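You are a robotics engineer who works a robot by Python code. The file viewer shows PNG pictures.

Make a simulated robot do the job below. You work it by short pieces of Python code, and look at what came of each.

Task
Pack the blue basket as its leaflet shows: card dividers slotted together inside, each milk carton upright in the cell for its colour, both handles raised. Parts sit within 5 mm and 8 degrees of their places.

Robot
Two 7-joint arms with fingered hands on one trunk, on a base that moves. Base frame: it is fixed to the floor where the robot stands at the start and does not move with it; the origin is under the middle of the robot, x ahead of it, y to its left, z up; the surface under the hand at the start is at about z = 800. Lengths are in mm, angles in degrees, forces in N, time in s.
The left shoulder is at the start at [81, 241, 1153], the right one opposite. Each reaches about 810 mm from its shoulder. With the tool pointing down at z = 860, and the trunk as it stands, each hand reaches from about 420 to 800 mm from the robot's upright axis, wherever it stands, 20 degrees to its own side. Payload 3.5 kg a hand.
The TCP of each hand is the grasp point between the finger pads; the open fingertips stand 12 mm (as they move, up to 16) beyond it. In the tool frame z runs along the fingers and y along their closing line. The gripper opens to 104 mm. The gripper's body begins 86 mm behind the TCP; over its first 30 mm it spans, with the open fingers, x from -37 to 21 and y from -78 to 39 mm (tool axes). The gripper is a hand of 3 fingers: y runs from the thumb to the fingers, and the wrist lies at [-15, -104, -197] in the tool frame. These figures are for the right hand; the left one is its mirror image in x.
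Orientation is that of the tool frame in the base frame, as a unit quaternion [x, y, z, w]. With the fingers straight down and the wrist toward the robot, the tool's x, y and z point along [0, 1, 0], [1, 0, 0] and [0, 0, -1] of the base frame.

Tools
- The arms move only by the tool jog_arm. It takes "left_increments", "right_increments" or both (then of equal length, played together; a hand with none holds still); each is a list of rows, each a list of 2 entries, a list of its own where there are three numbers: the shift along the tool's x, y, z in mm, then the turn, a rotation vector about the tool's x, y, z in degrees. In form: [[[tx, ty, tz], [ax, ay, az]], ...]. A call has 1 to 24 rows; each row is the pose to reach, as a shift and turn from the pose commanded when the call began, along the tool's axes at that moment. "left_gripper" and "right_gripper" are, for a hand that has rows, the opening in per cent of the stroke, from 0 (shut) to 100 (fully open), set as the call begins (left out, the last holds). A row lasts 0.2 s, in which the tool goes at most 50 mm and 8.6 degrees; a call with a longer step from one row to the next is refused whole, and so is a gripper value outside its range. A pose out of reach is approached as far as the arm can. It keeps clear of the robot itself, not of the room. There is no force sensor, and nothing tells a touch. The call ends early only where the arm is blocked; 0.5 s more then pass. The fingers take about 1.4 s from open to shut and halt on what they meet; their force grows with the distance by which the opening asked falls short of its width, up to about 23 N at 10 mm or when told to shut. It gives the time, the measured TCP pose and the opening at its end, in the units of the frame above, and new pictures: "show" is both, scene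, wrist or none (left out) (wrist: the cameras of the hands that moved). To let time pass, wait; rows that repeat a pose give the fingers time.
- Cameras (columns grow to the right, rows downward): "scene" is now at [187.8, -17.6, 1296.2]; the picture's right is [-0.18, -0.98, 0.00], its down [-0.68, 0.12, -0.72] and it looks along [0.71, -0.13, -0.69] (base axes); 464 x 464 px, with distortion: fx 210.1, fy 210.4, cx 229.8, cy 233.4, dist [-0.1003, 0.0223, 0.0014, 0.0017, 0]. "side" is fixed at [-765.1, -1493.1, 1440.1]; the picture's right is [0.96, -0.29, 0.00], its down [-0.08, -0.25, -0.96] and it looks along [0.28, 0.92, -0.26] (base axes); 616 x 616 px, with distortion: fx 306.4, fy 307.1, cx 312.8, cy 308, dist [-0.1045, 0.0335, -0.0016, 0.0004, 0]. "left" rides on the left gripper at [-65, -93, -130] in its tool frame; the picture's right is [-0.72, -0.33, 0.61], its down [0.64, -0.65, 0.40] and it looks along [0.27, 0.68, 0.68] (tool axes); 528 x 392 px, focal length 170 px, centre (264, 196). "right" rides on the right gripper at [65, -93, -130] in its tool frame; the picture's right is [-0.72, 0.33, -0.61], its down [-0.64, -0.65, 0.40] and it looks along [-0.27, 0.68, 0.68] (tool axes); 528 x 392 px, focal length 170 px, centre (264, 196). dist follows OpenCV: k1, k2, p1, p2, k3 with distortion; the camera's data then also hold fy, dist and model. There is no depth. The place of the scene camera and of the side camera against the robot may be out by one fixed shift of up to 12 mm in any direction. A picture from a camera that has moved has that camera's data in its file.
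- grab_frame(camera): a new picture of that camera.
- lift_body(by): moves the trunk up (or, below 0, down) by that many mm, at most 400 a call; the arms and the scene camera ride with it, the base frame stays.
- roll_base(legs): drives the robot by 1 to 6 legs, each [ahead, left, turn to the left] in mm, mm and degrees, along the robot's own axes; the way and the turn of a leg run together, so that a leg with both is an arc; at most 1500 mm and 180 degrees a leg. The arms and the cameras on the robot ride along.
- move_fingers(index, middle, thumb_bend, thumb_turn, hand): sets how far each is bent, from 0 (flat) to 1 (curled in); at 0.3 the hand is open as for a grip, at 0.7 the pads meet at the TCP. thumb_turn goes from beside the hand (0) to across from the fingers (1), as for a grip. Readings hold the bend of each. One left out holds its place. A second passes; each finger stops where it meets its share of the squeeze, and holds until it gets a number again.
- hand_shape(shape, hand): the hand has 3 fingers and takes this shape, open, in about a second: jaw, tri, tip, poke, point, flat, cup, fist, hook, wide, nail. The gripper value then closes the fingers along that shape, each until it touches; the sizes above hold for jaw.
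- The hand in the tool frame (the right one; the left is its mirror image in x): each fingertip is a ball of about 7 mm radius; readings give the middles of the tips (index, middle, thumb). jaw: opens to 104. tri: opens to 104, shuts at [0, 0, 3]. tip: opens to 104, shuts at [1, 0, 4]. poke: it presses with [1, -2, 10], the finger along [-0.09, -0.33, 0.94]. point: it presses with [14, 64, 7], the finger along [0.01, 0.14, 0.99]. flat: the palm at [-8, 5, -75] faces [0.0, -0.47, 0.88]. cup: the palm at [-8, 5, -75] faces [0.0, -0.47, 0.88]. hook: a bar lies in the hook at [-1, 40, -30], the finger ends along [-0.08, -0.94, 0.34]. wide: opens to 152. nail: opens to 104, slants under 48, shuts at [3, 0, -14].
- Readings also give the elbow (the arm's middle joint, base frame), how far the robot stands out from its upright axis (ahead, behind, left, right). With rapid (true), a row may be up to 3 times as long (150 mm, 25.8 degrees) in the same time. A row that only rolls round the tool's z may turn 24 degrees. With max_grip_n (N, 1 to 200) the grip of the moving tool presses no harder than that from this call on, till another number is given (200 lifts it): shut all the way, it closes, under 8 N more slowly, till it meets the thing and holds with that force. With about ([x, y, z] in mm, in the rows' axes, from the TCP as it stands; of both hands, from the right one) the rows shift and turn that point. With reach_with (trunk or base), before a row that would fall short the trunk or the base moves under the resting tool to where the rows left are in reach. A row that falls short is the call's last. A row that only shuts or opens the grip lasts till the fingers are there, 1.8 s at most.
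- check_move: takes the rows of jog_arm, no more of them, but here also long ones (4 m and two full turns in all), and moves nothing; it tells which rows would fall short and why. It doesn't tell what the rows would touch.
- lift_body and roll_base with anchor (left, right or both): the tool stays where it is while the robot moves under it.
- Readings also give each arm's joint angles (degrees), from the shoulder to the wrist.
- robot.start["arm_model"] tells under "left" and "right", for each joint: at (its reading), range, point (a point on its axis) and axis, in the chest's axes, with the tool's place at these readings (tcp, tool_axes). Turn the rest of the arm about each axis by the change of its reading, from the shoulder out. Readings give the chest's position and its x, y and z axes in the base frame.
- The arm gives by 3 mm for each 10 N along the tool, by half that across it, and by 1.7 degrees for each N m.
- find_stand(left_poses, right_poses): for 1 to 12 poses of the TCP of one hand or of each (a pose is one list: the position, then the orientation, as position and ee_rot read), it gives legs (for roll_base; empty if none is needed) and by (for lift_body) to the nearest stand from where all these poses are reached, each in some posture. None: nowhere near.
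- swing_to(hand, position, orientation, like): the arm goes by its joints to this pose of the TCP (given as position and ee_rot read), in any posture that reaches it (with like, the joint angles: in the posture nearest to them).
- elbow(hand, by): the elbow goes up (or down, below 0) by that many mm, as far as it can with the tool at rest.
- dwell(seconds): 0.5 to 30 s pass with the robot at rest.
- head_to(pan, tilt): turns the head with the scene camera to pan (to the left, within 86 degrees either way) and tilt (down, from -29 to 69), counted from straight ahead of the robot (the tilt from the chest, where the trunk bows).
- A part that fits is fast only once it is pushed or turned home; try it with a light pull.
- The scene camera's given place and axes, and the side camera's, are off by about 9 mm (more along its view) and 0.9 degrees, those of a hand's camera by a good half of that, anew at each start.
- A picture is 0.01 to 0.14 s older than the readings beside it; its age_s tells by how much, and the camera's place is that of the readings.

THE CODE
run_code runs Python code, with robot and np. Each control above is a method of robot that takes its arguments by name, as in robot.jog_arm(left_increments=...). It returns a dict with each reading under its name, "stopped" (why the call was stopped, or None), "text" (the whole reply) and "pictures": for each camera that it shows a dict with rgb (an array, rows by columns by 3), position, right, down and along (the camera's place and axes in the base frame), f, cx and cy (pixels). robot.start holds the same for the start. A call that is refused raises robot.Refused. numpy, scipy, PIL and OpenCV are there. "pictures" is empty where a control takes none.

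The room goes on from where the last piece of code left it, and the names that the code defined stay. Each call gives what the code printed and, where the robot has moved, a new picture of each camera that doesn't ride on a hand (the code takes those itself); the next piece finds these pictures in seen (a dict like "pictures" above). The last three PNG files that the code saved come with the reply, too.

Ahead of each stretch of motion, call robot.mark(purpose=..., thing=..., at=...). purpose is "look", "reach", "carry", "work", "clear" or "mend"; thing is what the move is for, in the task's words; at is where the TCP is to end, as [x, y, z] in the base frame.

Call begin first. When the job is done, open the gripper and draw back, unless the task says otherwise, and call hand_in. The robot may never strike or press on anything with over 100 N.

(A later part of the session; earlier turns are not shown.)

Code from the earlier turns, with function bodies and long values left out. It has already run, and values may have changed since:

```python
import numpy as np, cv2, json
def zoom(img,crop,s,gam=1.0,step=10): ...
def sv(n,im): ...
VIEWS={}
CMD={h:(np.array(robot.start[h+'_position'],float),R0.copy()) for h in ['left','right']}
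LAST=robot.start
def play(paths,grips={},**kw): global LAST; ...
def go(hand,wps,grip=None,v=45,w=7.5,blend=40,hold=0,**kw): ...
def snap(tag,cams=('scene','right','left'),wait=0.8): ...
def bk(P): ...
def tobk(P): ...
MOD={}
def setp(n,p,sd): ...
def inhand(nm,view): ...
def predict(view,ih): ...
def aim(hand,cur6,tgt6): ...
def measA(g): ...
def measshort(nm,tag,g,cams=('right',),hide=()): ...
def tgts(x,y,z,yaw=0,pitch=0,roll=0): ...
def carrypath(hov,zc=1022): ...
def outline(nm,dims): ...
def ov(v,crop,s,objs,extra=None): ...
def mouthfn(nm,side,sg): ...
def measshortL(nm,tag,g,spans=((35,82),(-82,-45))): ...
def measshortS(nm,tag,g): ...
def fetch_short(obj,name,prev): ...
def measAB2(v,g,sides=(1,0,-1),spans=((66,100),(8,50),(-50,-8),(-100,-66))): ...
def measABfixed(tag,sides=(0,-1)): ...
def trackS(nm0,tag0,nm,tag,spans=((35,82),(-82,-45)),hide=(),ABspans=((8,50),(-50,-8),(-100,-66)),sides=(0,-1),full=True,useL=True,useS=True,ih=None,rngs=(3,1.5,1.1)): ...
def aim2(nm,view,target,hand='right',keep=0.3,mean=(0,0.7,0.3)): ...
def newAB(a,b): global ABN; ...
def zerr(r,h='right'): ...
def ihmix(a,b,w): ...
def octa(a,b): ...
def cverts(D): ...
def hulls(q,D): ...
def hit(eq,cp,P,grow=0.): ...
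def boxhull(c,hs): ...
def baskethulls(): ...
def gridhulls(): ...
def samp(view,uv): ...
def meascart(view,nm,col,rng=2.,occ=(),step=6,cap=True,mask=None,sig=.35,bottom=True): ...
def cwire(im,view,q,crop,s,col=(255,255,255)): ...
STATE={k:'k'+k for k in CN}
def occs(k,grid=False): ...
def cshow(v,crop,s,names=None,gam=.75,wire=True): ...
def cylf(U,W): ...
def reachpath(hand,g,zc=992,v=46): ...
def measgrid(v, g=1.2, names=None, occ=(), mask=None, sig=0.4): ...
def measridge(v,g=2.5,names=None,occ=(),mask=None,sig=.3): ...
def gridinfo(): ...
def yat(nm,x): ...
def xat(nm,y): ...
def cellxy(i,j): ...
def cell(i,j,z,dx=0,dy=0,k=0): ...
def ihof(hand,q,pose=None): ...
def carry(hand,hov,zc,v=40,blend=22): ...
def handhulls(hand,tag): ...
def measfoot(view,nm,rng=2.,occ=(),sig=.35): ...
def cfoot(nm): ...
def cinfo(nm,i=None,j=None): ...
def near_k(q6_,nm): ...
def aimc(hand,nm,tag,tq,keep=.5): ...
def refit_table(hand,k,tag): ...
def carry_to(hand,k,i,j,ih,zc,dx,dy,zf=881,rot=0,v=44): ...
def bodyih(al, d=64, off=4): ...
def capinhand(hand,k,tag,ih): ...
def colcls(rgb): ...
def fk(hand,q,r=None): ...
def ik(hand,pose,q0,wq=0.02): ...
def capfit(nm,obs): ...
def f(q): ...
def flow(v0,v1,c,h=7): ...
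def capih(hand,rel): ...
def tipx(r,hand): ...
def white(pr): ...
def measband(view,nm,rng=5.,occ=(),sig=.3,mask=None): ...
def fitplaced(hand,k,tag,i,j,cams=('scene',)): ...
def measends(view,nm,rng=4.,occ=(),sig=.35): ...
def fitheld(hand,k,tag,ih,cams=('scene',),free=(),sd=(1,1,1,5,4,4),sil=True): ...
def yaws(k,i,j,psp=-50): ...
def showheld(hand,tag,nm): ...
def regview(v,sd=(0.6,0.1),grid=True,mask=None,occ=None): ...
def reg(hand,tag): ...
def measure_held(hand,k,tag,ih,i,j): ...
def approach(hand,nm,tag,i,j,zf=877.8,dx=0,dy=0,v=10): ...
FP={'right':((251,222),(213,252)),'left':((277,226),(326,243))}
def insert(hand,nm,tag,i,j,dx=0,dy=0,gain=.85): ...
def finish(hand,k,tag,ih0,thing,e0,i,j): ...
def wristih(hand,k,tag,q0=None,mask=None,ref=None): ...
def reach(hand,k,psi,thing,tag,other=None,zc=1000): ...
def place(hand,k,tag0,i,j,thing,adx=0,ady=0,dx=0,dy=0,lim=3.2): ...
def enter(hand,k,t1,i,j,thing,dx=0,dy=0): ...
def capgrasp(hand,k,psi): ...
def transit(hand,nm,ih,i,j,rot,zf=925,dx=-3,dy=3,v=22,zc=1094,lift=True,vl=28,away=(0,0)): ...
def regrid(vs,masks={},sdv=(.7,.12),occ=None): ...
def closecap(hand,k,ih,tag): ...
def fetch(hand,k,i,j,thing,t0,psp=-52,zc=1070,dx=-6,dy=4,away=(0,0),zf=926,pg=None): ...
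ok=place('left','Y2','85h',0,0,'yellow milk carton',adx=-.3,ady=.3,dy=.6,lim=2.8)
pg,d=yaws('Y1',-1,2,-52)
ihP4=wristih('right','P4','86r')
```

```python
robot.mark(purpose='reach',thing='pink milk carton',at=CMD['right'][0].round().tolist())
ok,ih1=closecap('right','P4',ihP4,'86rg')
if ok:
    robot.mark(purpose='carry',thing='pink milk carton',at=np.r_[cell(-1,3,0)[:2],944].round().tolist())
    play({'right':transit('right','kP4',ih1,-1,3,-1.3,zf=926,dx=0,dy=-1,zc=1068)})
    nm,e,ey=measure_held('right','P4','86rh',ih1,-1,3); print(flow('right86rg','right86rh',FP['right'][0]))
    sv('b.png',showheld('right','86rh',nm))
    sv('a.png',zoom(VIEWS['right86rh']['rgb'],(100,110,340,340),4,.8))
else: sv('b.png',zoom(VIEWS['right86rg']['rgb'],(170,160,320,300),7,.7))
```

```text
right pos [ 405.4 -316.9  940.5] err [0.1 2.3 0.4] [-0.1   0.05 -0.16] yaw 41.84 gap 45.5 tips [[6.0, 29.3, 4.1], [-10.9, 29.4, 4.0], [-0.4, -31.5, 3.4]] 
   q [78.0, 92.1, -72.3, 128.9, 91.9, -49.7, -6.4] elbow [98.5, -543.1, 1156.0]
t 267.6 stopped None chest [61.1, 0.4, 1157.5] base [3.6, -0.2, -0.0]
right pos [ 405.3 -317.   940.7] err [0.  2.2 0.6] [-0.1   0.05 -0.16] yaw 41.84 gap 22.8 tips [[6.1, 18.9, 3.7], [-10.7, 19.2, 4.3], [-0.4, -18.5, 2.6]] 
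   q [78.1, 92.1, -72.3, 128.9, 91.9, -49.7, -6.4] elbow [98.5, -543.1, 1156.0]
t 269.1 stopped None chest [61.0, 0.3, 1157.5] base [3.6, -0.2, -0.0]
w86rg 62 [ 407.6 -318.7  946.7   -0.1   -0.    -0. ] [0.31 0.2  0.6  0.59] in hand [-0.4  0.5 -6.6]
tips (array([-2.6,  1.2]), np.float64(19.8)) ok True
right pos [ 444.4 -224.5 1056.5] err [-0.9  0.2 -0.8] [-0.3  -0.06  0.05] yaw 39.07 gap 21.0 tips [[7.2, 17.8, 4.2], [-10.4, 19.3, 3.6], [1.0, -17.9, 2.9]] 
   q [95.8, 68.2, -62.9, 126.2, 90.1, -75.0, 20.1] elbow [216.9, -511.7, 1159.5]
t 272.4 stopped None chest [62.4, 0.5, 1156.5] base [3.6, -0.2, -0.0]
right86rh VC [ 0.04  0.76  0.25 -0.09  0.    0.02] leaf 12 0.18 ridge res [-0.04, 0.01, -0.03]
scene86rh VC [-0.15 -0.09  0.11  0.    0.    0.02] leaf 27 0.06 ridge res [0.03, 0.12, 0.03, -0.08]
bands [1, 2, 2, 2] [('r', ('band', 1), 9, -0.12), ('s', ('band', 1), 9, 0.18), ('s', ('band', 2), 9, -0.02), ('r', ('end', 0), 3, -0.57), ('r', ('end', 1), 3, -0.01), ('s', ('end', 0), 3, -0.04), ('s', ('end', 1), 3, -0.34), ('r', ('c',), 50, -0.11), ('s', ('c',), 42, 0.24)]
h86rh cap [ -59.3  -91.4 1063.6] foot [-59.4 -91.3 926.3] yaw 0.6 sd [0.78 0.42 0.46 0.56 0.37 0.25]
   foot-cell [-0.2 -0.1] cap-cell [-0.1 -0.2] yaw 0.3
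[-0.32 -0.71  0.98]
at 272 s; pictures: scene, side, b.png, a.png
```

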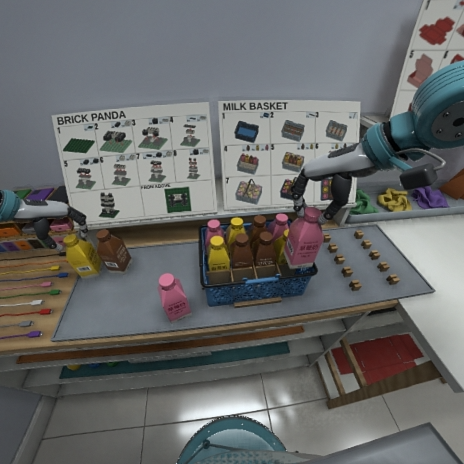

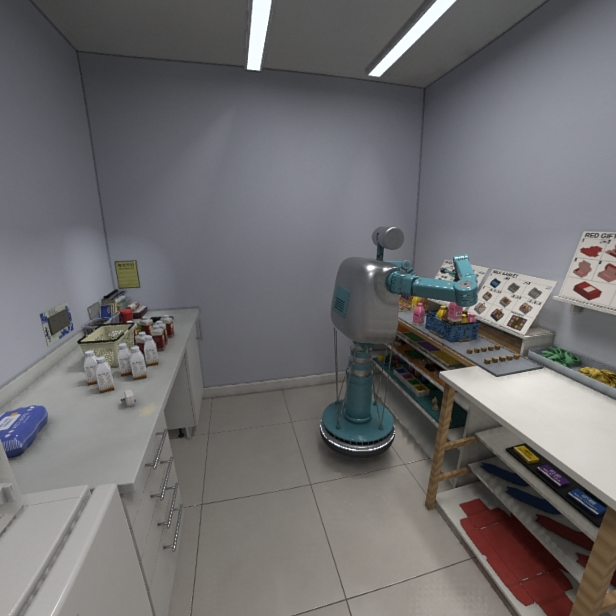

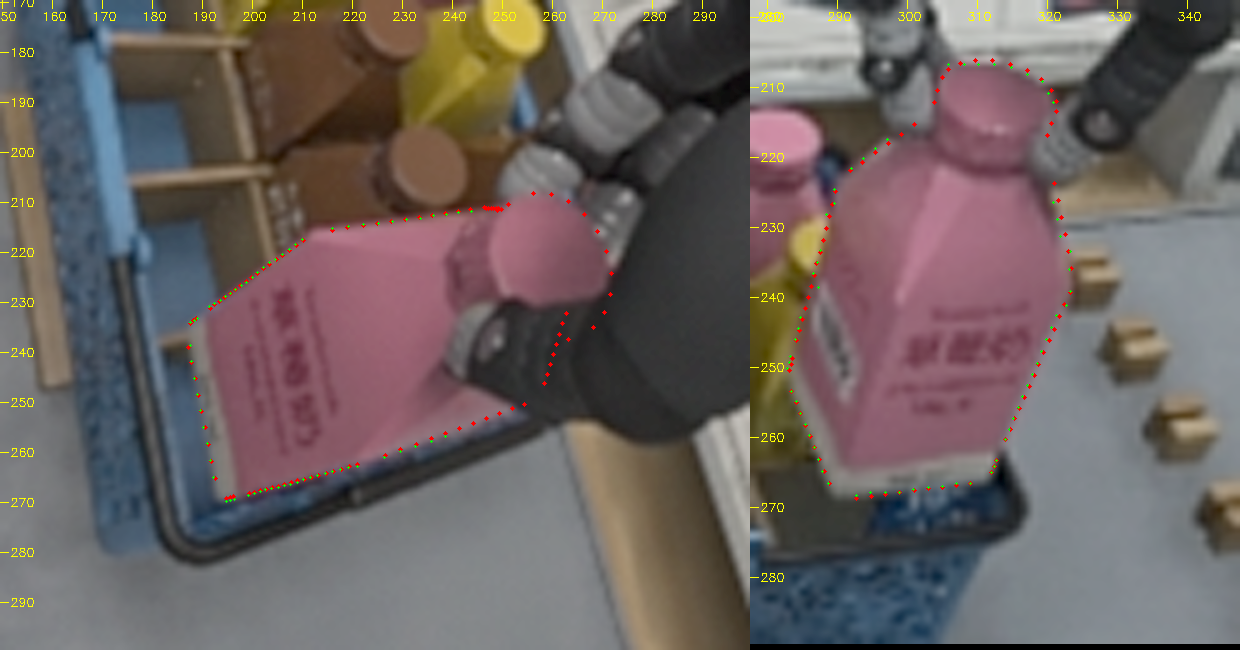

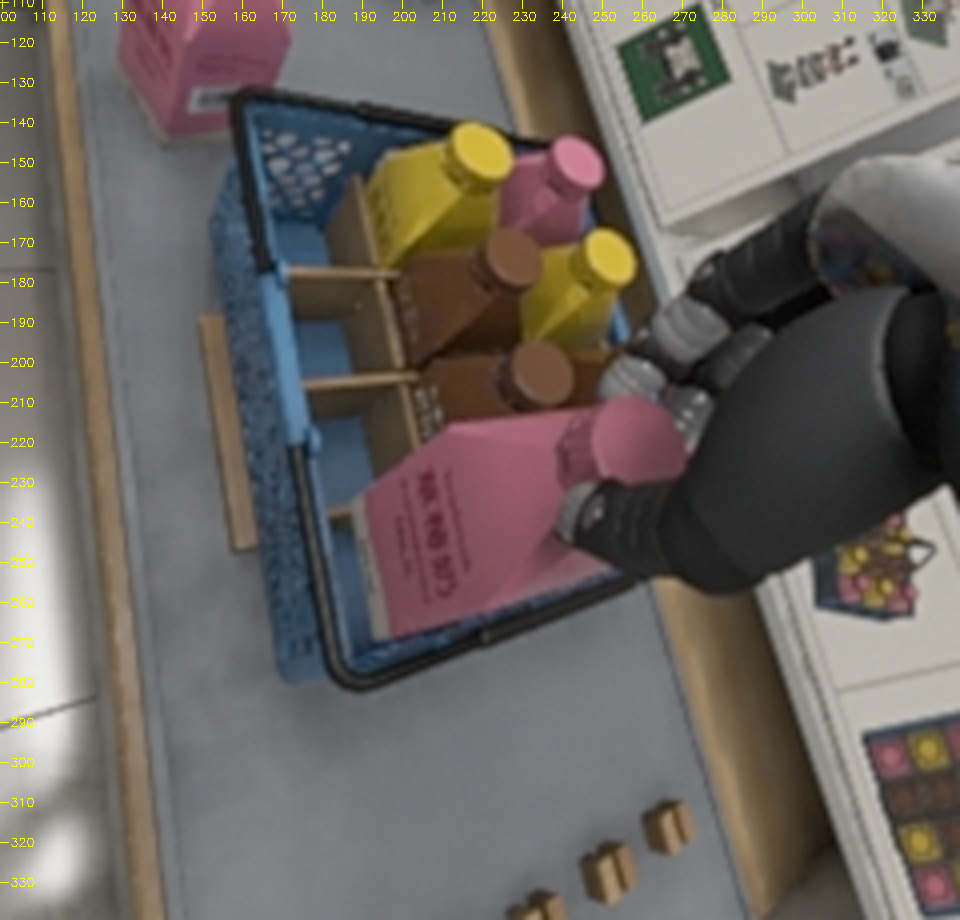

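```python
ok=place('right','P4','86rh',-1,3,'pink milk carton',adx=.8,ady=.6,dx=0,dy=.7,lim=2.8); print(ok)
```

```text
right pos [ 445.8 -223.4 1009.6] err [-0.3  0.3  0.1] [-0.08  0.13  0.09] yaw 38.82 gap 21.0 tips [[7.2, 17.8, 4.2], [-10.4, 19.3, 3.6], [1.0, -17.9, 2.9]] 
   q [89.2, 70.1, -65.7, 128.8, 83.4, -68.9, 20.8] elbow [206.9, -516.7, 1139.9]
t 274.1 stopped None chest [62.5, 0.5, 1156.5] base [3.6, -0.2, -0.0]
right86rhb VC [-0.4   0.55  0.14 -0.12 -0.03  0.04] leaf 14 0.24 ridge res [-0.04, -0.02, -0.02]
scene86rhb VC [-0.14 -0.09  0.04  0.01  0.    0.02] leaf 29 0.07 ridge res [0.03, 0.12, 0.02, -0.08]
bands [0, 1, 0, 1] [('s', ('band', 2), 5, -0.03), ('s', ('end', 1), 3, -0.16), ('r', ('c',), 45, -0.2), ('s', ('c',), 35, -0.02)]
h86rhb cap [ -58.   -90.9 1015.8] foot [-57.3 -91.2 878.5] yaw 0.5 sd [0.9  0.5  0.6  0.74 0.7  0.32]
   foot-cell [ 1.8 -0. ] cap-cell [1.2 0.3] yaw 0.2
HOLD: too far off
False
at 274 s; pictures: scene, side, a.png
```

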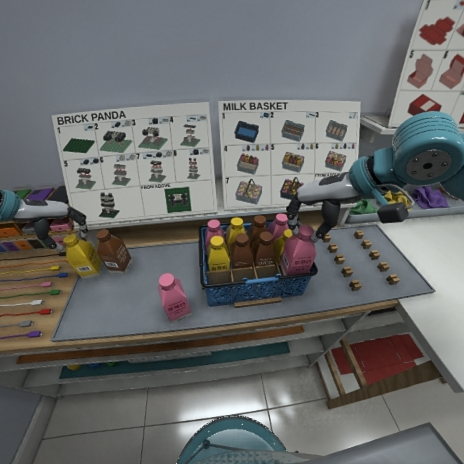

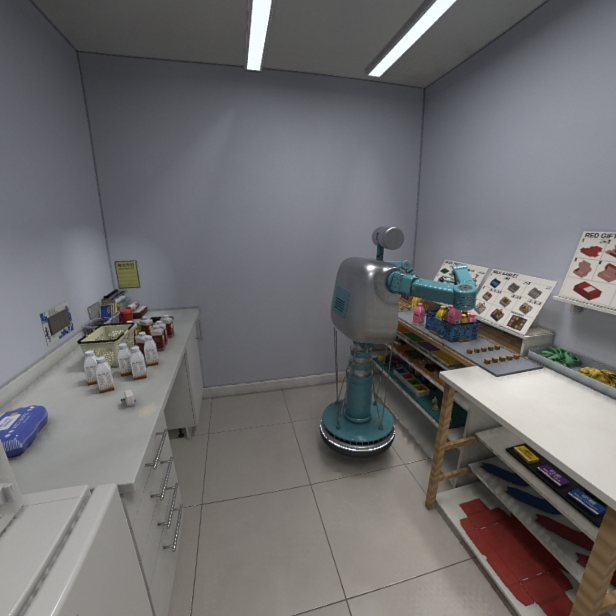

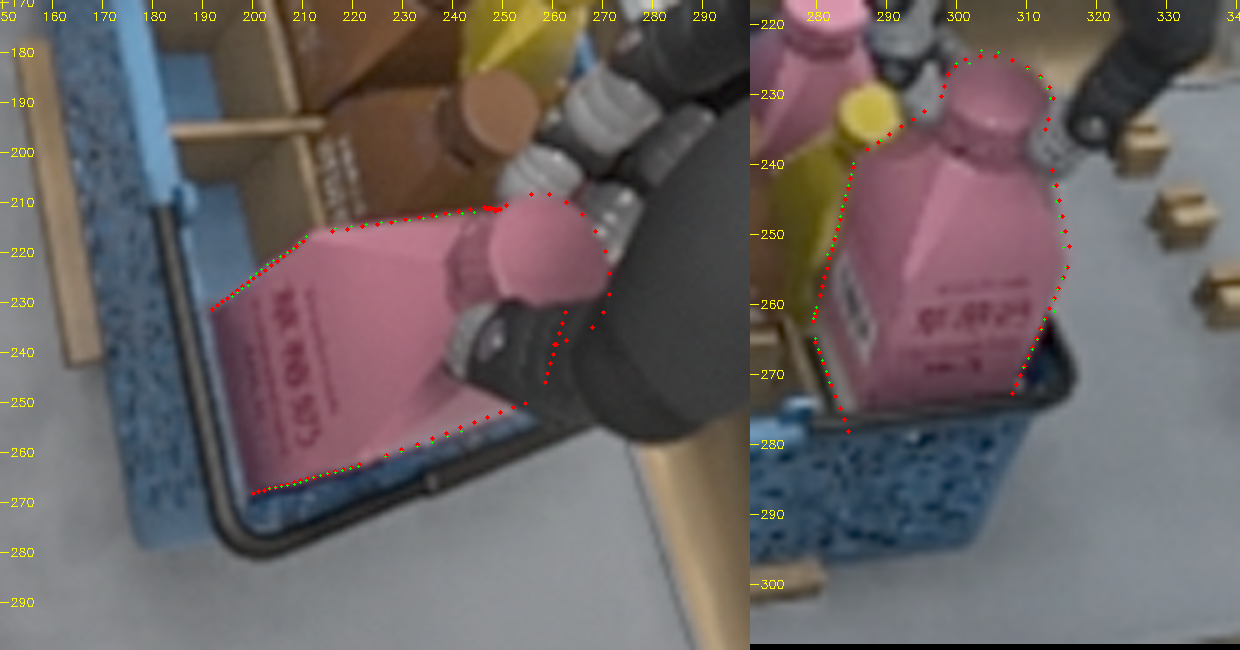

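```python
print([flow('right86rh','right86rhb',c_) for c_ in FP['right']], FP)
ihp=inhand('h86rh','right86rh')
nm=fitheld('right','P4','86rhb',ihp,sd=(.6,.6,.6,.6,.25,.25)); cinfo(nm,-1,3)
print(predict('right86rhb',ihp), tobk(predict('right86rhb',ihp)[:3]))
```

```text
[array([-0.03, -0.02,  1.  ]), array([0.13, 0.06, 0.97])] {'right': ((251, 222), (213, 252)), 'left': ((277, 226), (326, 243))}
bands [0, 1, 0, 1] [('s', ('band', 2), 5, -0.04), ('s', ('end', 1), 3, -0.33), ('r', ('c',), 44, -0.18), ('s', ('c',), 37, 0.06)]
h86rhb cap [ -57.7  -91.  1016.1] foot [-58.1 -91.1 878.8] yaw 0.3 sd [0.42 0.29 0.46 0.45 0.23 0.18]
   foot-cell [1.  0.1] cap-cell [1.5 0.2] yaw 0.0
[ 447.1672465  -223.49642223 1016.36647667   -3.18765469    0.28214555   -0.07095959] [ -57.99741418  -90.93001578 1016.36647667]
at 274 s; pictures: none, as the robot has not moved
```

```python
ok=enter('right','P4','86rhb',-1,3,'pink milk carton',dx=-.2,dy=.6); print(ok)
```

```text
right pos [ 442.9 -221.  1002.6] err [-1.8  2.3  7.9] [ 0.15 -0.46 -0.15] yaw 38.56 gap 21.4 tips [[7.2, 17.8, 4.2], [-11.1, 18.1, 3.1], [1.1, -18.6, 3.0]] 
   q [87.7, 70.8, -66.1, 130.0, 81.5, -67.0, 21.5] elbow [208.0, -516.9, 1139.4]
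t 275.4 stopped None chest [60.6, 0.8, 1156.4] base [3.5, -0.2, -0.0]
zerr 0.1 -> 7.9 flow [array([-0.18,  0.24,  0.99]), array([0.91, 0.2 , 0.94])] ok False
False
at 275 s; pictures: scene, side, b.png
```

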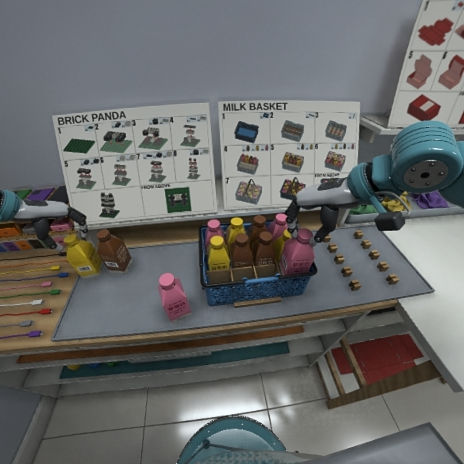

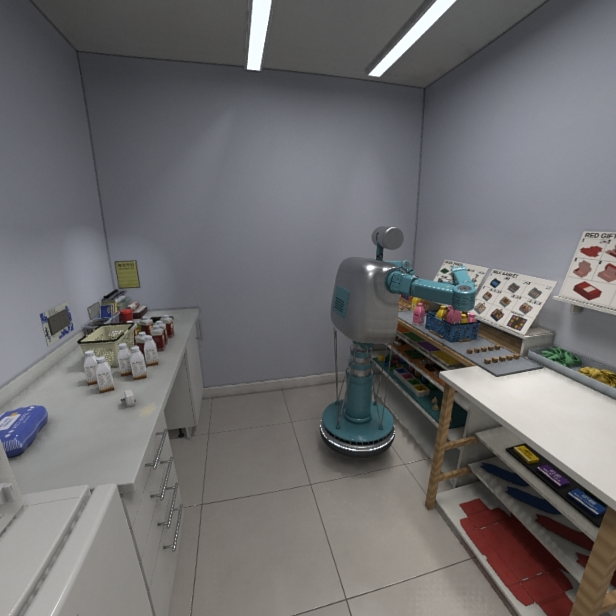

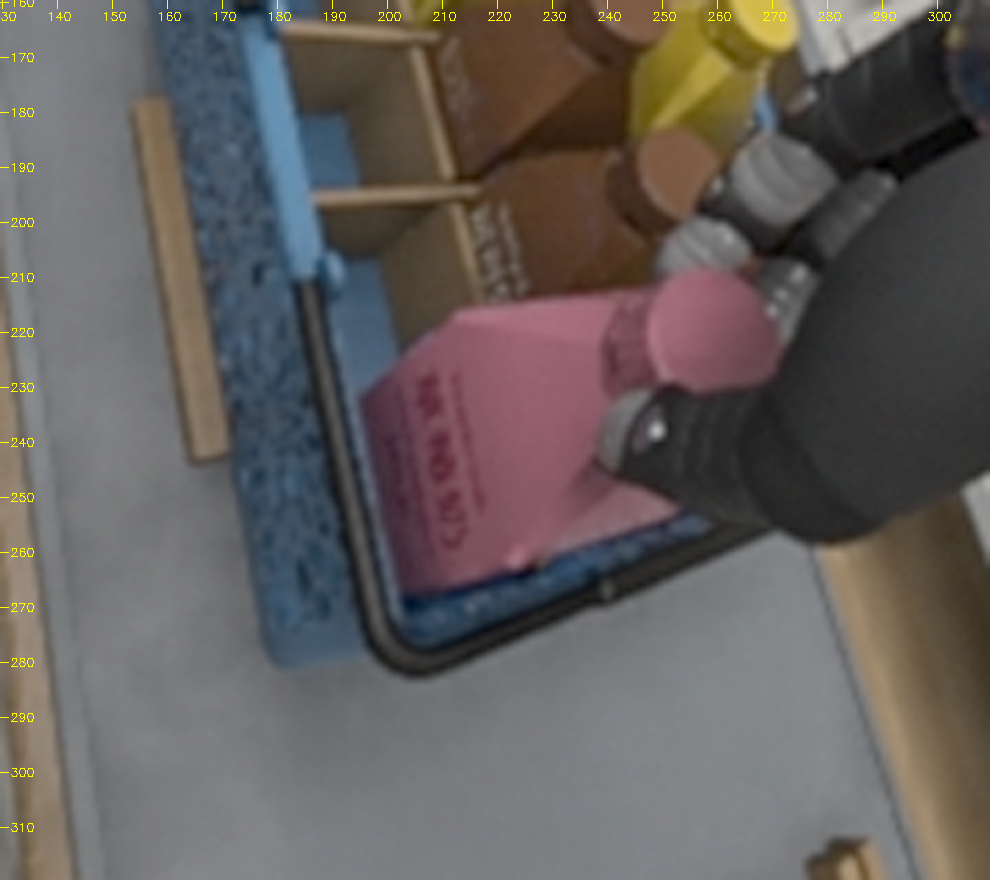

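```python
t='86rhbi'
a=zoom(VIEWS['scene'+t]['rgb'],(262,215,332,300),10,.7); b=zoom(VIEWS['scene86rhb']['rgb'],(262,215,332,300),10,.7)
sv('a.png',np.hstack([b,a]))
sv('b.png',zoom(VIEWS['right86r']['rgb'],(215,140,285,215),12,.6))
sv('c.png',zoom(VIEWS['scene86']['rgb'],(262,225,325,295),13,.6))
print(LAST.keys())
```

```text
dict_keys(['stopped', 'text', 'clock', 'left_position', 'left_ee_rot', 'left_finger_gap', 'left_shape', 'left_bend', 'left_fingertips', 'left_joint angles', 'left_elbow', 'right_position', 'right_ee_rot', 'right_finger_gap', 'right_shape', 'right_bend', 'right_fingertips', 'right_joint angles', 'right_elbow', "right joints allow a turn about the tool's z of", 'trunk travel left (down, up)', 'robot x, y, heading', 'stands out', 'chest position', 'chest axes', 'head pan, tilt', 'pictures'])
at 275 s; pictures: a.png, b.png, c.png
```

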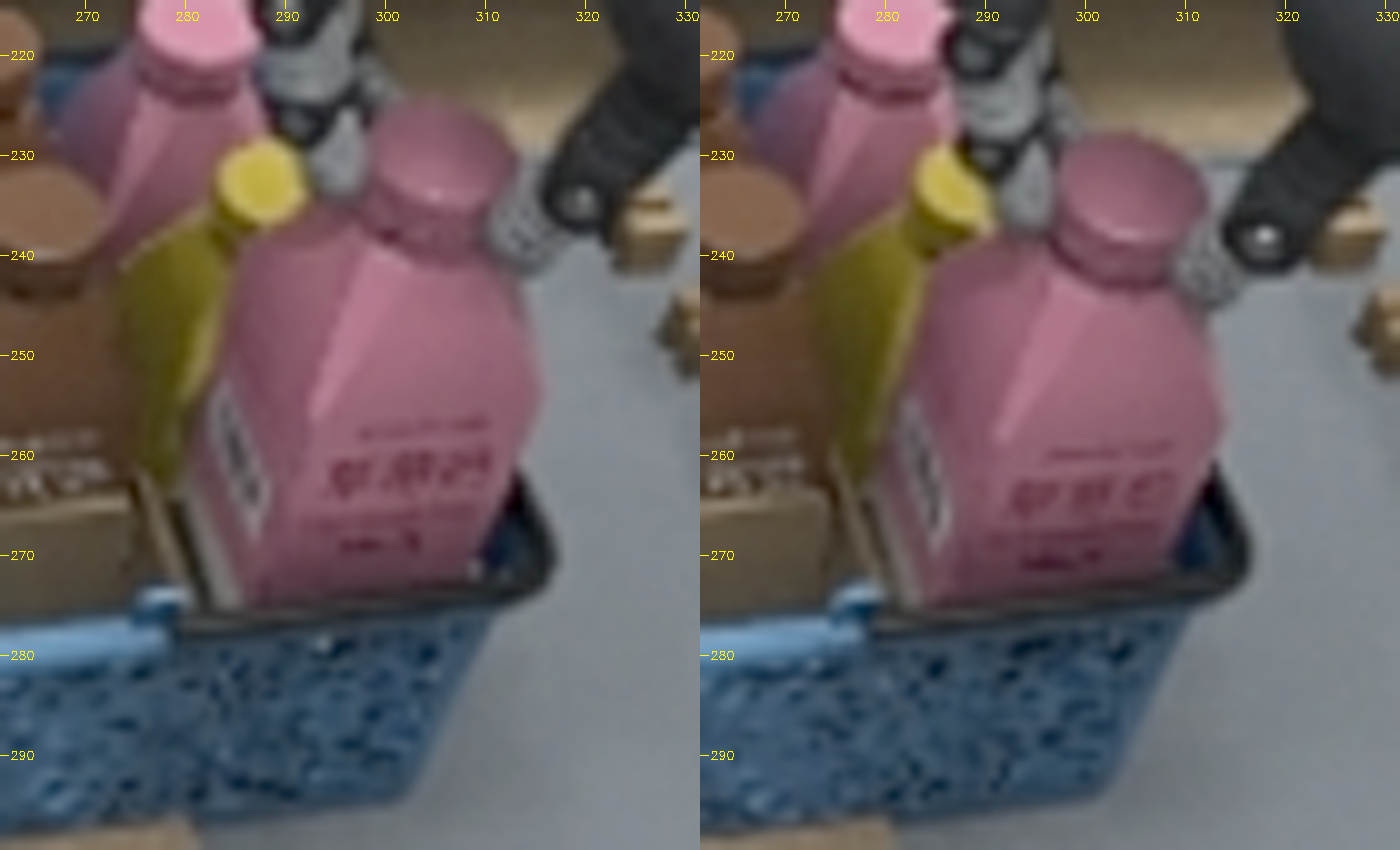

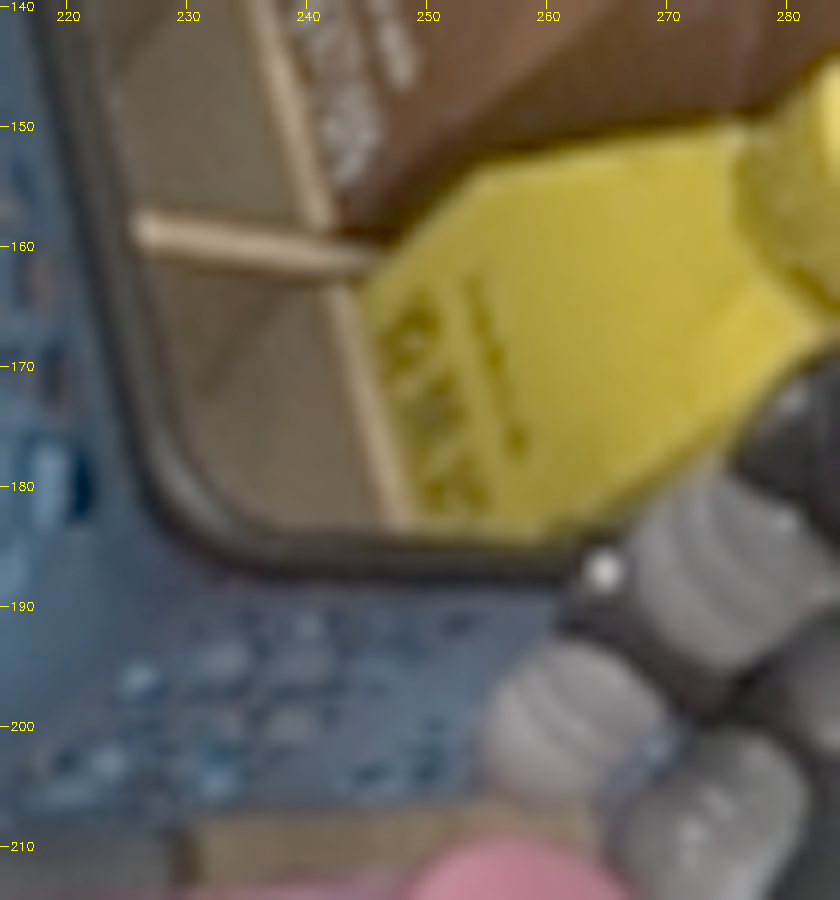

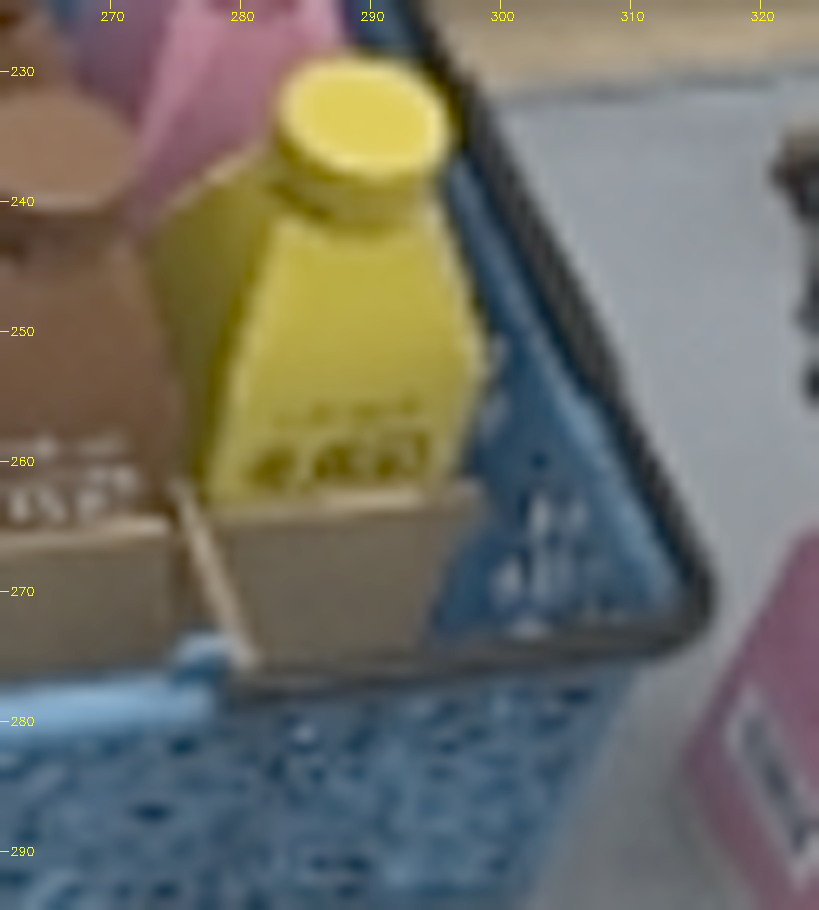

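```python
t='86rhbi'
setp('h'+t,predict('right'+t,ihp),[1]*6); STATE['P4']='h'+t
reg('right',t); nm=fitheld('right','P4',t,ihp,sd=(1,1,1,1.5,1.2,1.2)); cinfo(nm,-1,3)
sv('a.png',showheld('right',t,nm))
```

```text
right86rhbi VC [-1.19 -0.02 -0.63 -0.15 -0.04  0.12] leaf 14 0.33 ridge res [-0.1, 0.0, -0.0]
scene86rhbi VC [-0.11  0.42 -0.83 -0.03  0.01  0.04] leaf 30 0.12 ridge res [-0.08, 0.08, -0.03]
bands [0, 1, 0, 1] [('s', ('band', 2), 4, 0.13), ('s', ('end', 1), 3, -0.81), ('r', ('c',), 38, -0.22), ('s', ('c',), 35, 0.12)]
h86rhbi cap [ -62.   -89.3 1009.3] foot [-57.8 -90.9 872.1] yaw -0.4 sd [0.69 0.44 0.56 0.62 0.59 0.31]
   foot-cell [1.4 0.3] cap-cell [-2.8  1.9] yaw -0.7
at 275 s; pictures: a.png
```

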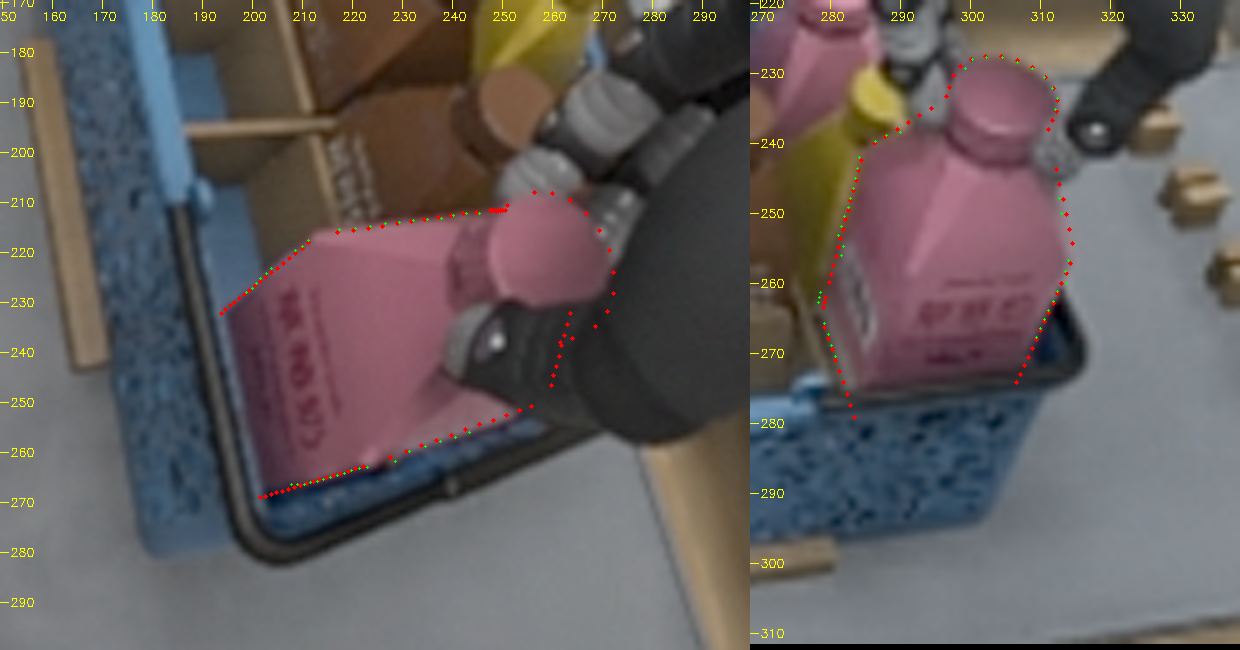

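```python
p,R=CMD['right']; print(p)
d=bk([-1.6,-.3,0])-bk([0,0,0])
tg=(np.r_[p[:2]+d[:2],1007.5],R)
robot.mark(purpose='mend',thing='pink milk carton',at=tg[0].round().tolist())
r=go('right',[(np.r_[p[:2],1004.],R),tg],v=6,blend=2)
t='86rhc'; snap(t,cams=('scene','right'),wait=.6)
print([flow('right86rh','right'+t,c_) for c_ in FP['right']])
setp('h'+t,predict('right'+t,ihp),[1]*6); STATE['P4']='h'+t
reg('right',t); nm=fitheld('right','P4',t,ihp,sd=(.8,.8,.8,1,.7,.7)); cinfo(nm,-1,3)
sv('a.png',showheld('right',t,nm))
```

```text
[ 444.67579688 -223.32479767  994.7239853 ]
right pos [ 442.9 -223.5 1005.5] err [-0.2  0.  -2. ] [ 0.03  0.1  -0.05] yaw 38.66 gap 20.8 tips [[7.2, 17.8, 4.2], [-11.1, 18.1, 3.1], [1.1, -18.6, 3.0]] 
   q [88.2, 70.9, -65.5, 129.9, 82.7, -68.1, 21.2] elbow [207.1, -516.4, 1139.4]
t 276.5 stopped None chest [61.9, 0.9, 1156.3] base [3.6, -0.2, -0.0]
[array([-0.41,  0.15,  0.99]), array([0.63, 0.33, 0.89])]
right86rhc VC [-0.12 -0.22  2.05 -0.11 -0.03  0.  ] leaf 13 0.22 ridge res [-0.02, -0.03, 0.01]
scene86rhc VC [-0.13 -0.11  0.08  0.    0.    0.02] leaf 30 0.06 ridge res [0.03, 0.12, 0.02, -0.09]
bands [0, 1, 0, 1] [('s', ('band', 2), 4, 0.02), ('s', ('end', 1), 3, -0.55), ('r', ('c',), 40, -0.1), ('s', ('c',), 33, 0.32)]
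h86rhc cap [ -60.8  -91.6 1012.2] foot [-59.3 -92.  874.9] yaw 0.1 sd [0.57 0.41 0.54 0.57 0.47 0.28]
   foot-cell [-0.1 -0.8] cap-cell [-1.6 -0.4] yaw -0.2
at 277 s; pictures: scene, side, a.png
```

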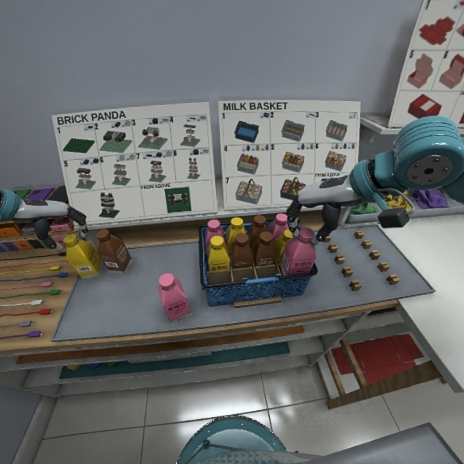

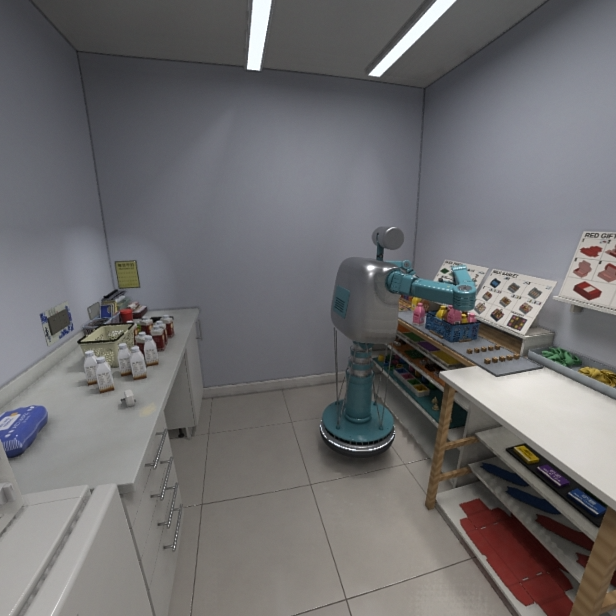

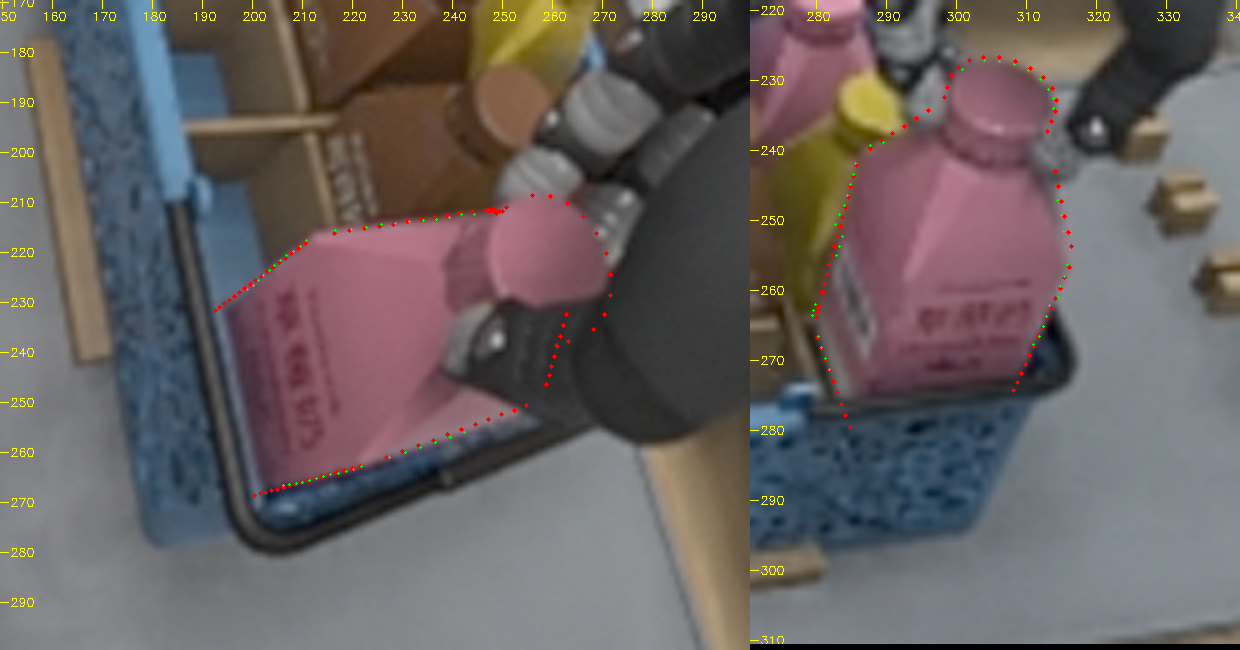

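```python
robot.mark(purpose='carry',thing='pink milk carton',at=np.r_[cell(-1,3,0)[:2],944].round().tolist())
q=MOD['h86rhc']['p']; tq=near_k(cell(-1,3,q[2],-1.4,0),'h86rhc'); print(q,tq,aim('right',q,tq)[0],CMD['right'][0])
ok=enter('right','P4','86rhc',-1,3,'pink milk carton',dx=-1.4,dy=0); print(ok)
```

```text
[ 444.31444095 -223.99977601 1012.15134365   -3.19821533   -0.64405036   -0.15328918] [ 444.57974468 -223.61446982 1012.15134365   -3.03142682    0.            0.        ] [ 443.273581   -223.13483359 1007.51573368] [ 443.06110873 -223.53163624 1007.5       ]
right pos [ 443.  -222.7 1002.8] err [-0.2  0.5  6.1] [ 0.18 -0.33 -0.19] yaw 38.66 gap 21.2 tips [[6.5, 18.3, 3.7], [-11.1, 18.1, 3.1], [2.8, -18.0, 2.3]] 
   q [87.5, 70.7, -65.7, 129.8, 82.2, -67.5, 21.3] elbow [204.9, -515.7, 1136.1]
t 277.6 stopped None chest [61.2, 0.3, 1156.5] base [3.5, -0.2, -0.0]
zerr -2.0 -> 6.1 flow [array([-0.55, -0.6 ,  0.96]), array([-0.19, -1.39,  0.93])] ok False
False
at 278 s; pictures: scene, side, b.png
```

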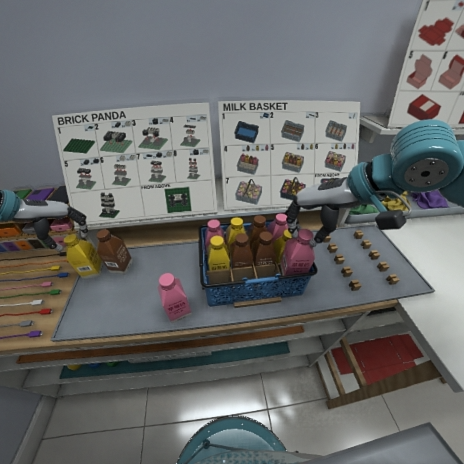

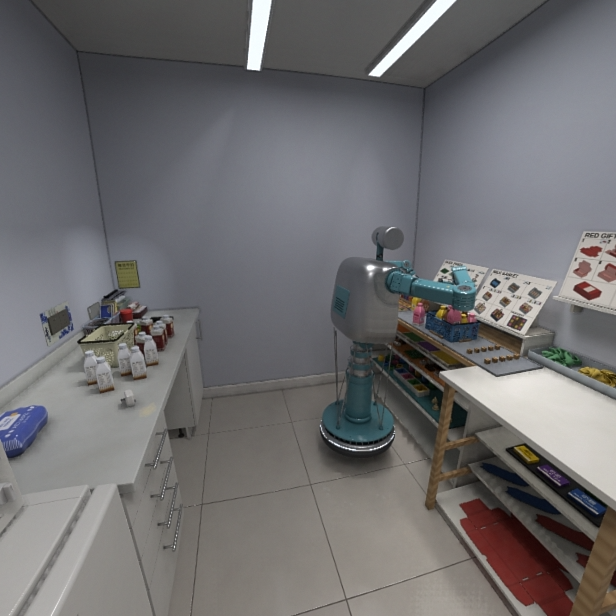

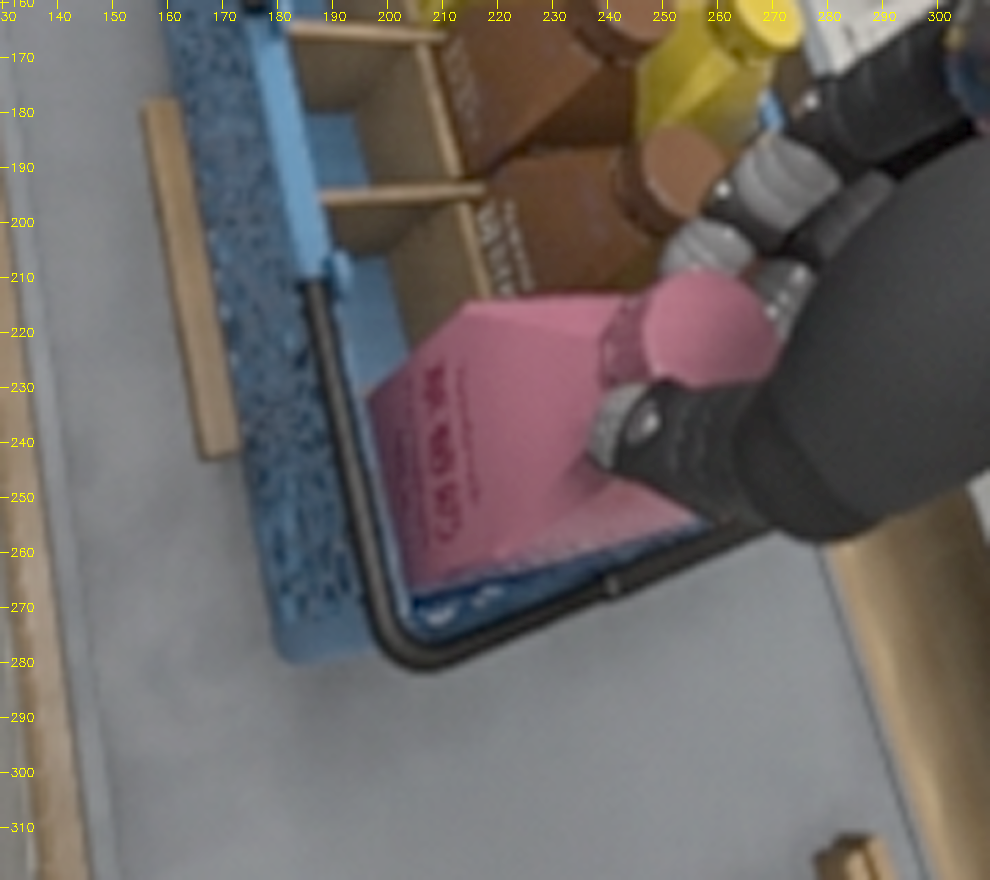

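```python
t='86rhci'
setp('h'+t,predict('right'+t,ihp),[1]*6); STATE['P4']='h'+t
reg('right',t); nm=fitheld('right','P4',t,ihp,sd=(1.3,1.3,1,5,2,2)); cinfo(nm,-1,3)
nm=fitheld('right','P4',t,inhand(nm,'right'+t),sd=(1.3,1.3,1,5,2,2)); cinfo(nm,-1,3)
sv('a.png',showheld('right',t,nm))
a=zoom(VIEWS['scene'+t]['rgb'],(262,215,332,300),10,.7); b=zoom(VIEWS['scene86rhc']['rgb'],(262,215,332,300),10,.7)
sv('b.png',np.hstack([b,a]))
a=zoom(VIEWS['right'+t]['rgb'],(180,195,280,290),7,.6); b=zoom(VIEWS['right86rhc']['rgb'],(180,195,280,290),7,.6)
sv('c.png',np.hstack([b,a]))
```

```text
right86rhci VC [-0.49 -0.07 -0.67 -0.14  0.02  0.09] leaf 14 0.32 ridge res [-0.09, -0.0, 0.01]
scene86rhci VC [-0.07  0.31 -0.82 -0.04  0.01  0.02] leaf 30 0.1 ridge res [-0.07, 0.13, 0.04, -0.16]
bands [0, 1, 0, 1] [('s', ('band', 2), 3, -0.23), ('s', ('end', 1), 3, -0.06), ('r', ('c',), 23, -0.1), ('s', ('c',), 33, 0.03)]
h86rhci cap [ -62.5  -90.4 1008.2] foot [-58.4 -92.1 871. ] yaw -8.2 sd [0.87 0.52 0.55 0.97 0.75 0.42]
   foot-cell [ 0.8 -0.9] cap-cell [-3.3  0.8] yaw -8.5
bands [0, 1, 1, 1] [('s', ('band', 2), 5, -0.17), ('r', ('end', 0), 3, -0.89), ('s', ('end', 1), 3, -0.62), ('r', ('c',), 30, -0.11), ('s', ('c',), 33, -0.18)]
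h86rhci cap [ -63.1  -90.3 1007.8] foot [-57.1 -92.1 870.7] yaw -8.8 sd [0.87 0.42 0.57 0.82 0.67 0.34]
   foot-cell [ 2.1 -0.9] cap-cell [-3.9  0.9] yaw -9.1
at 278 s; pictures: a.png, b.png, c.png
```

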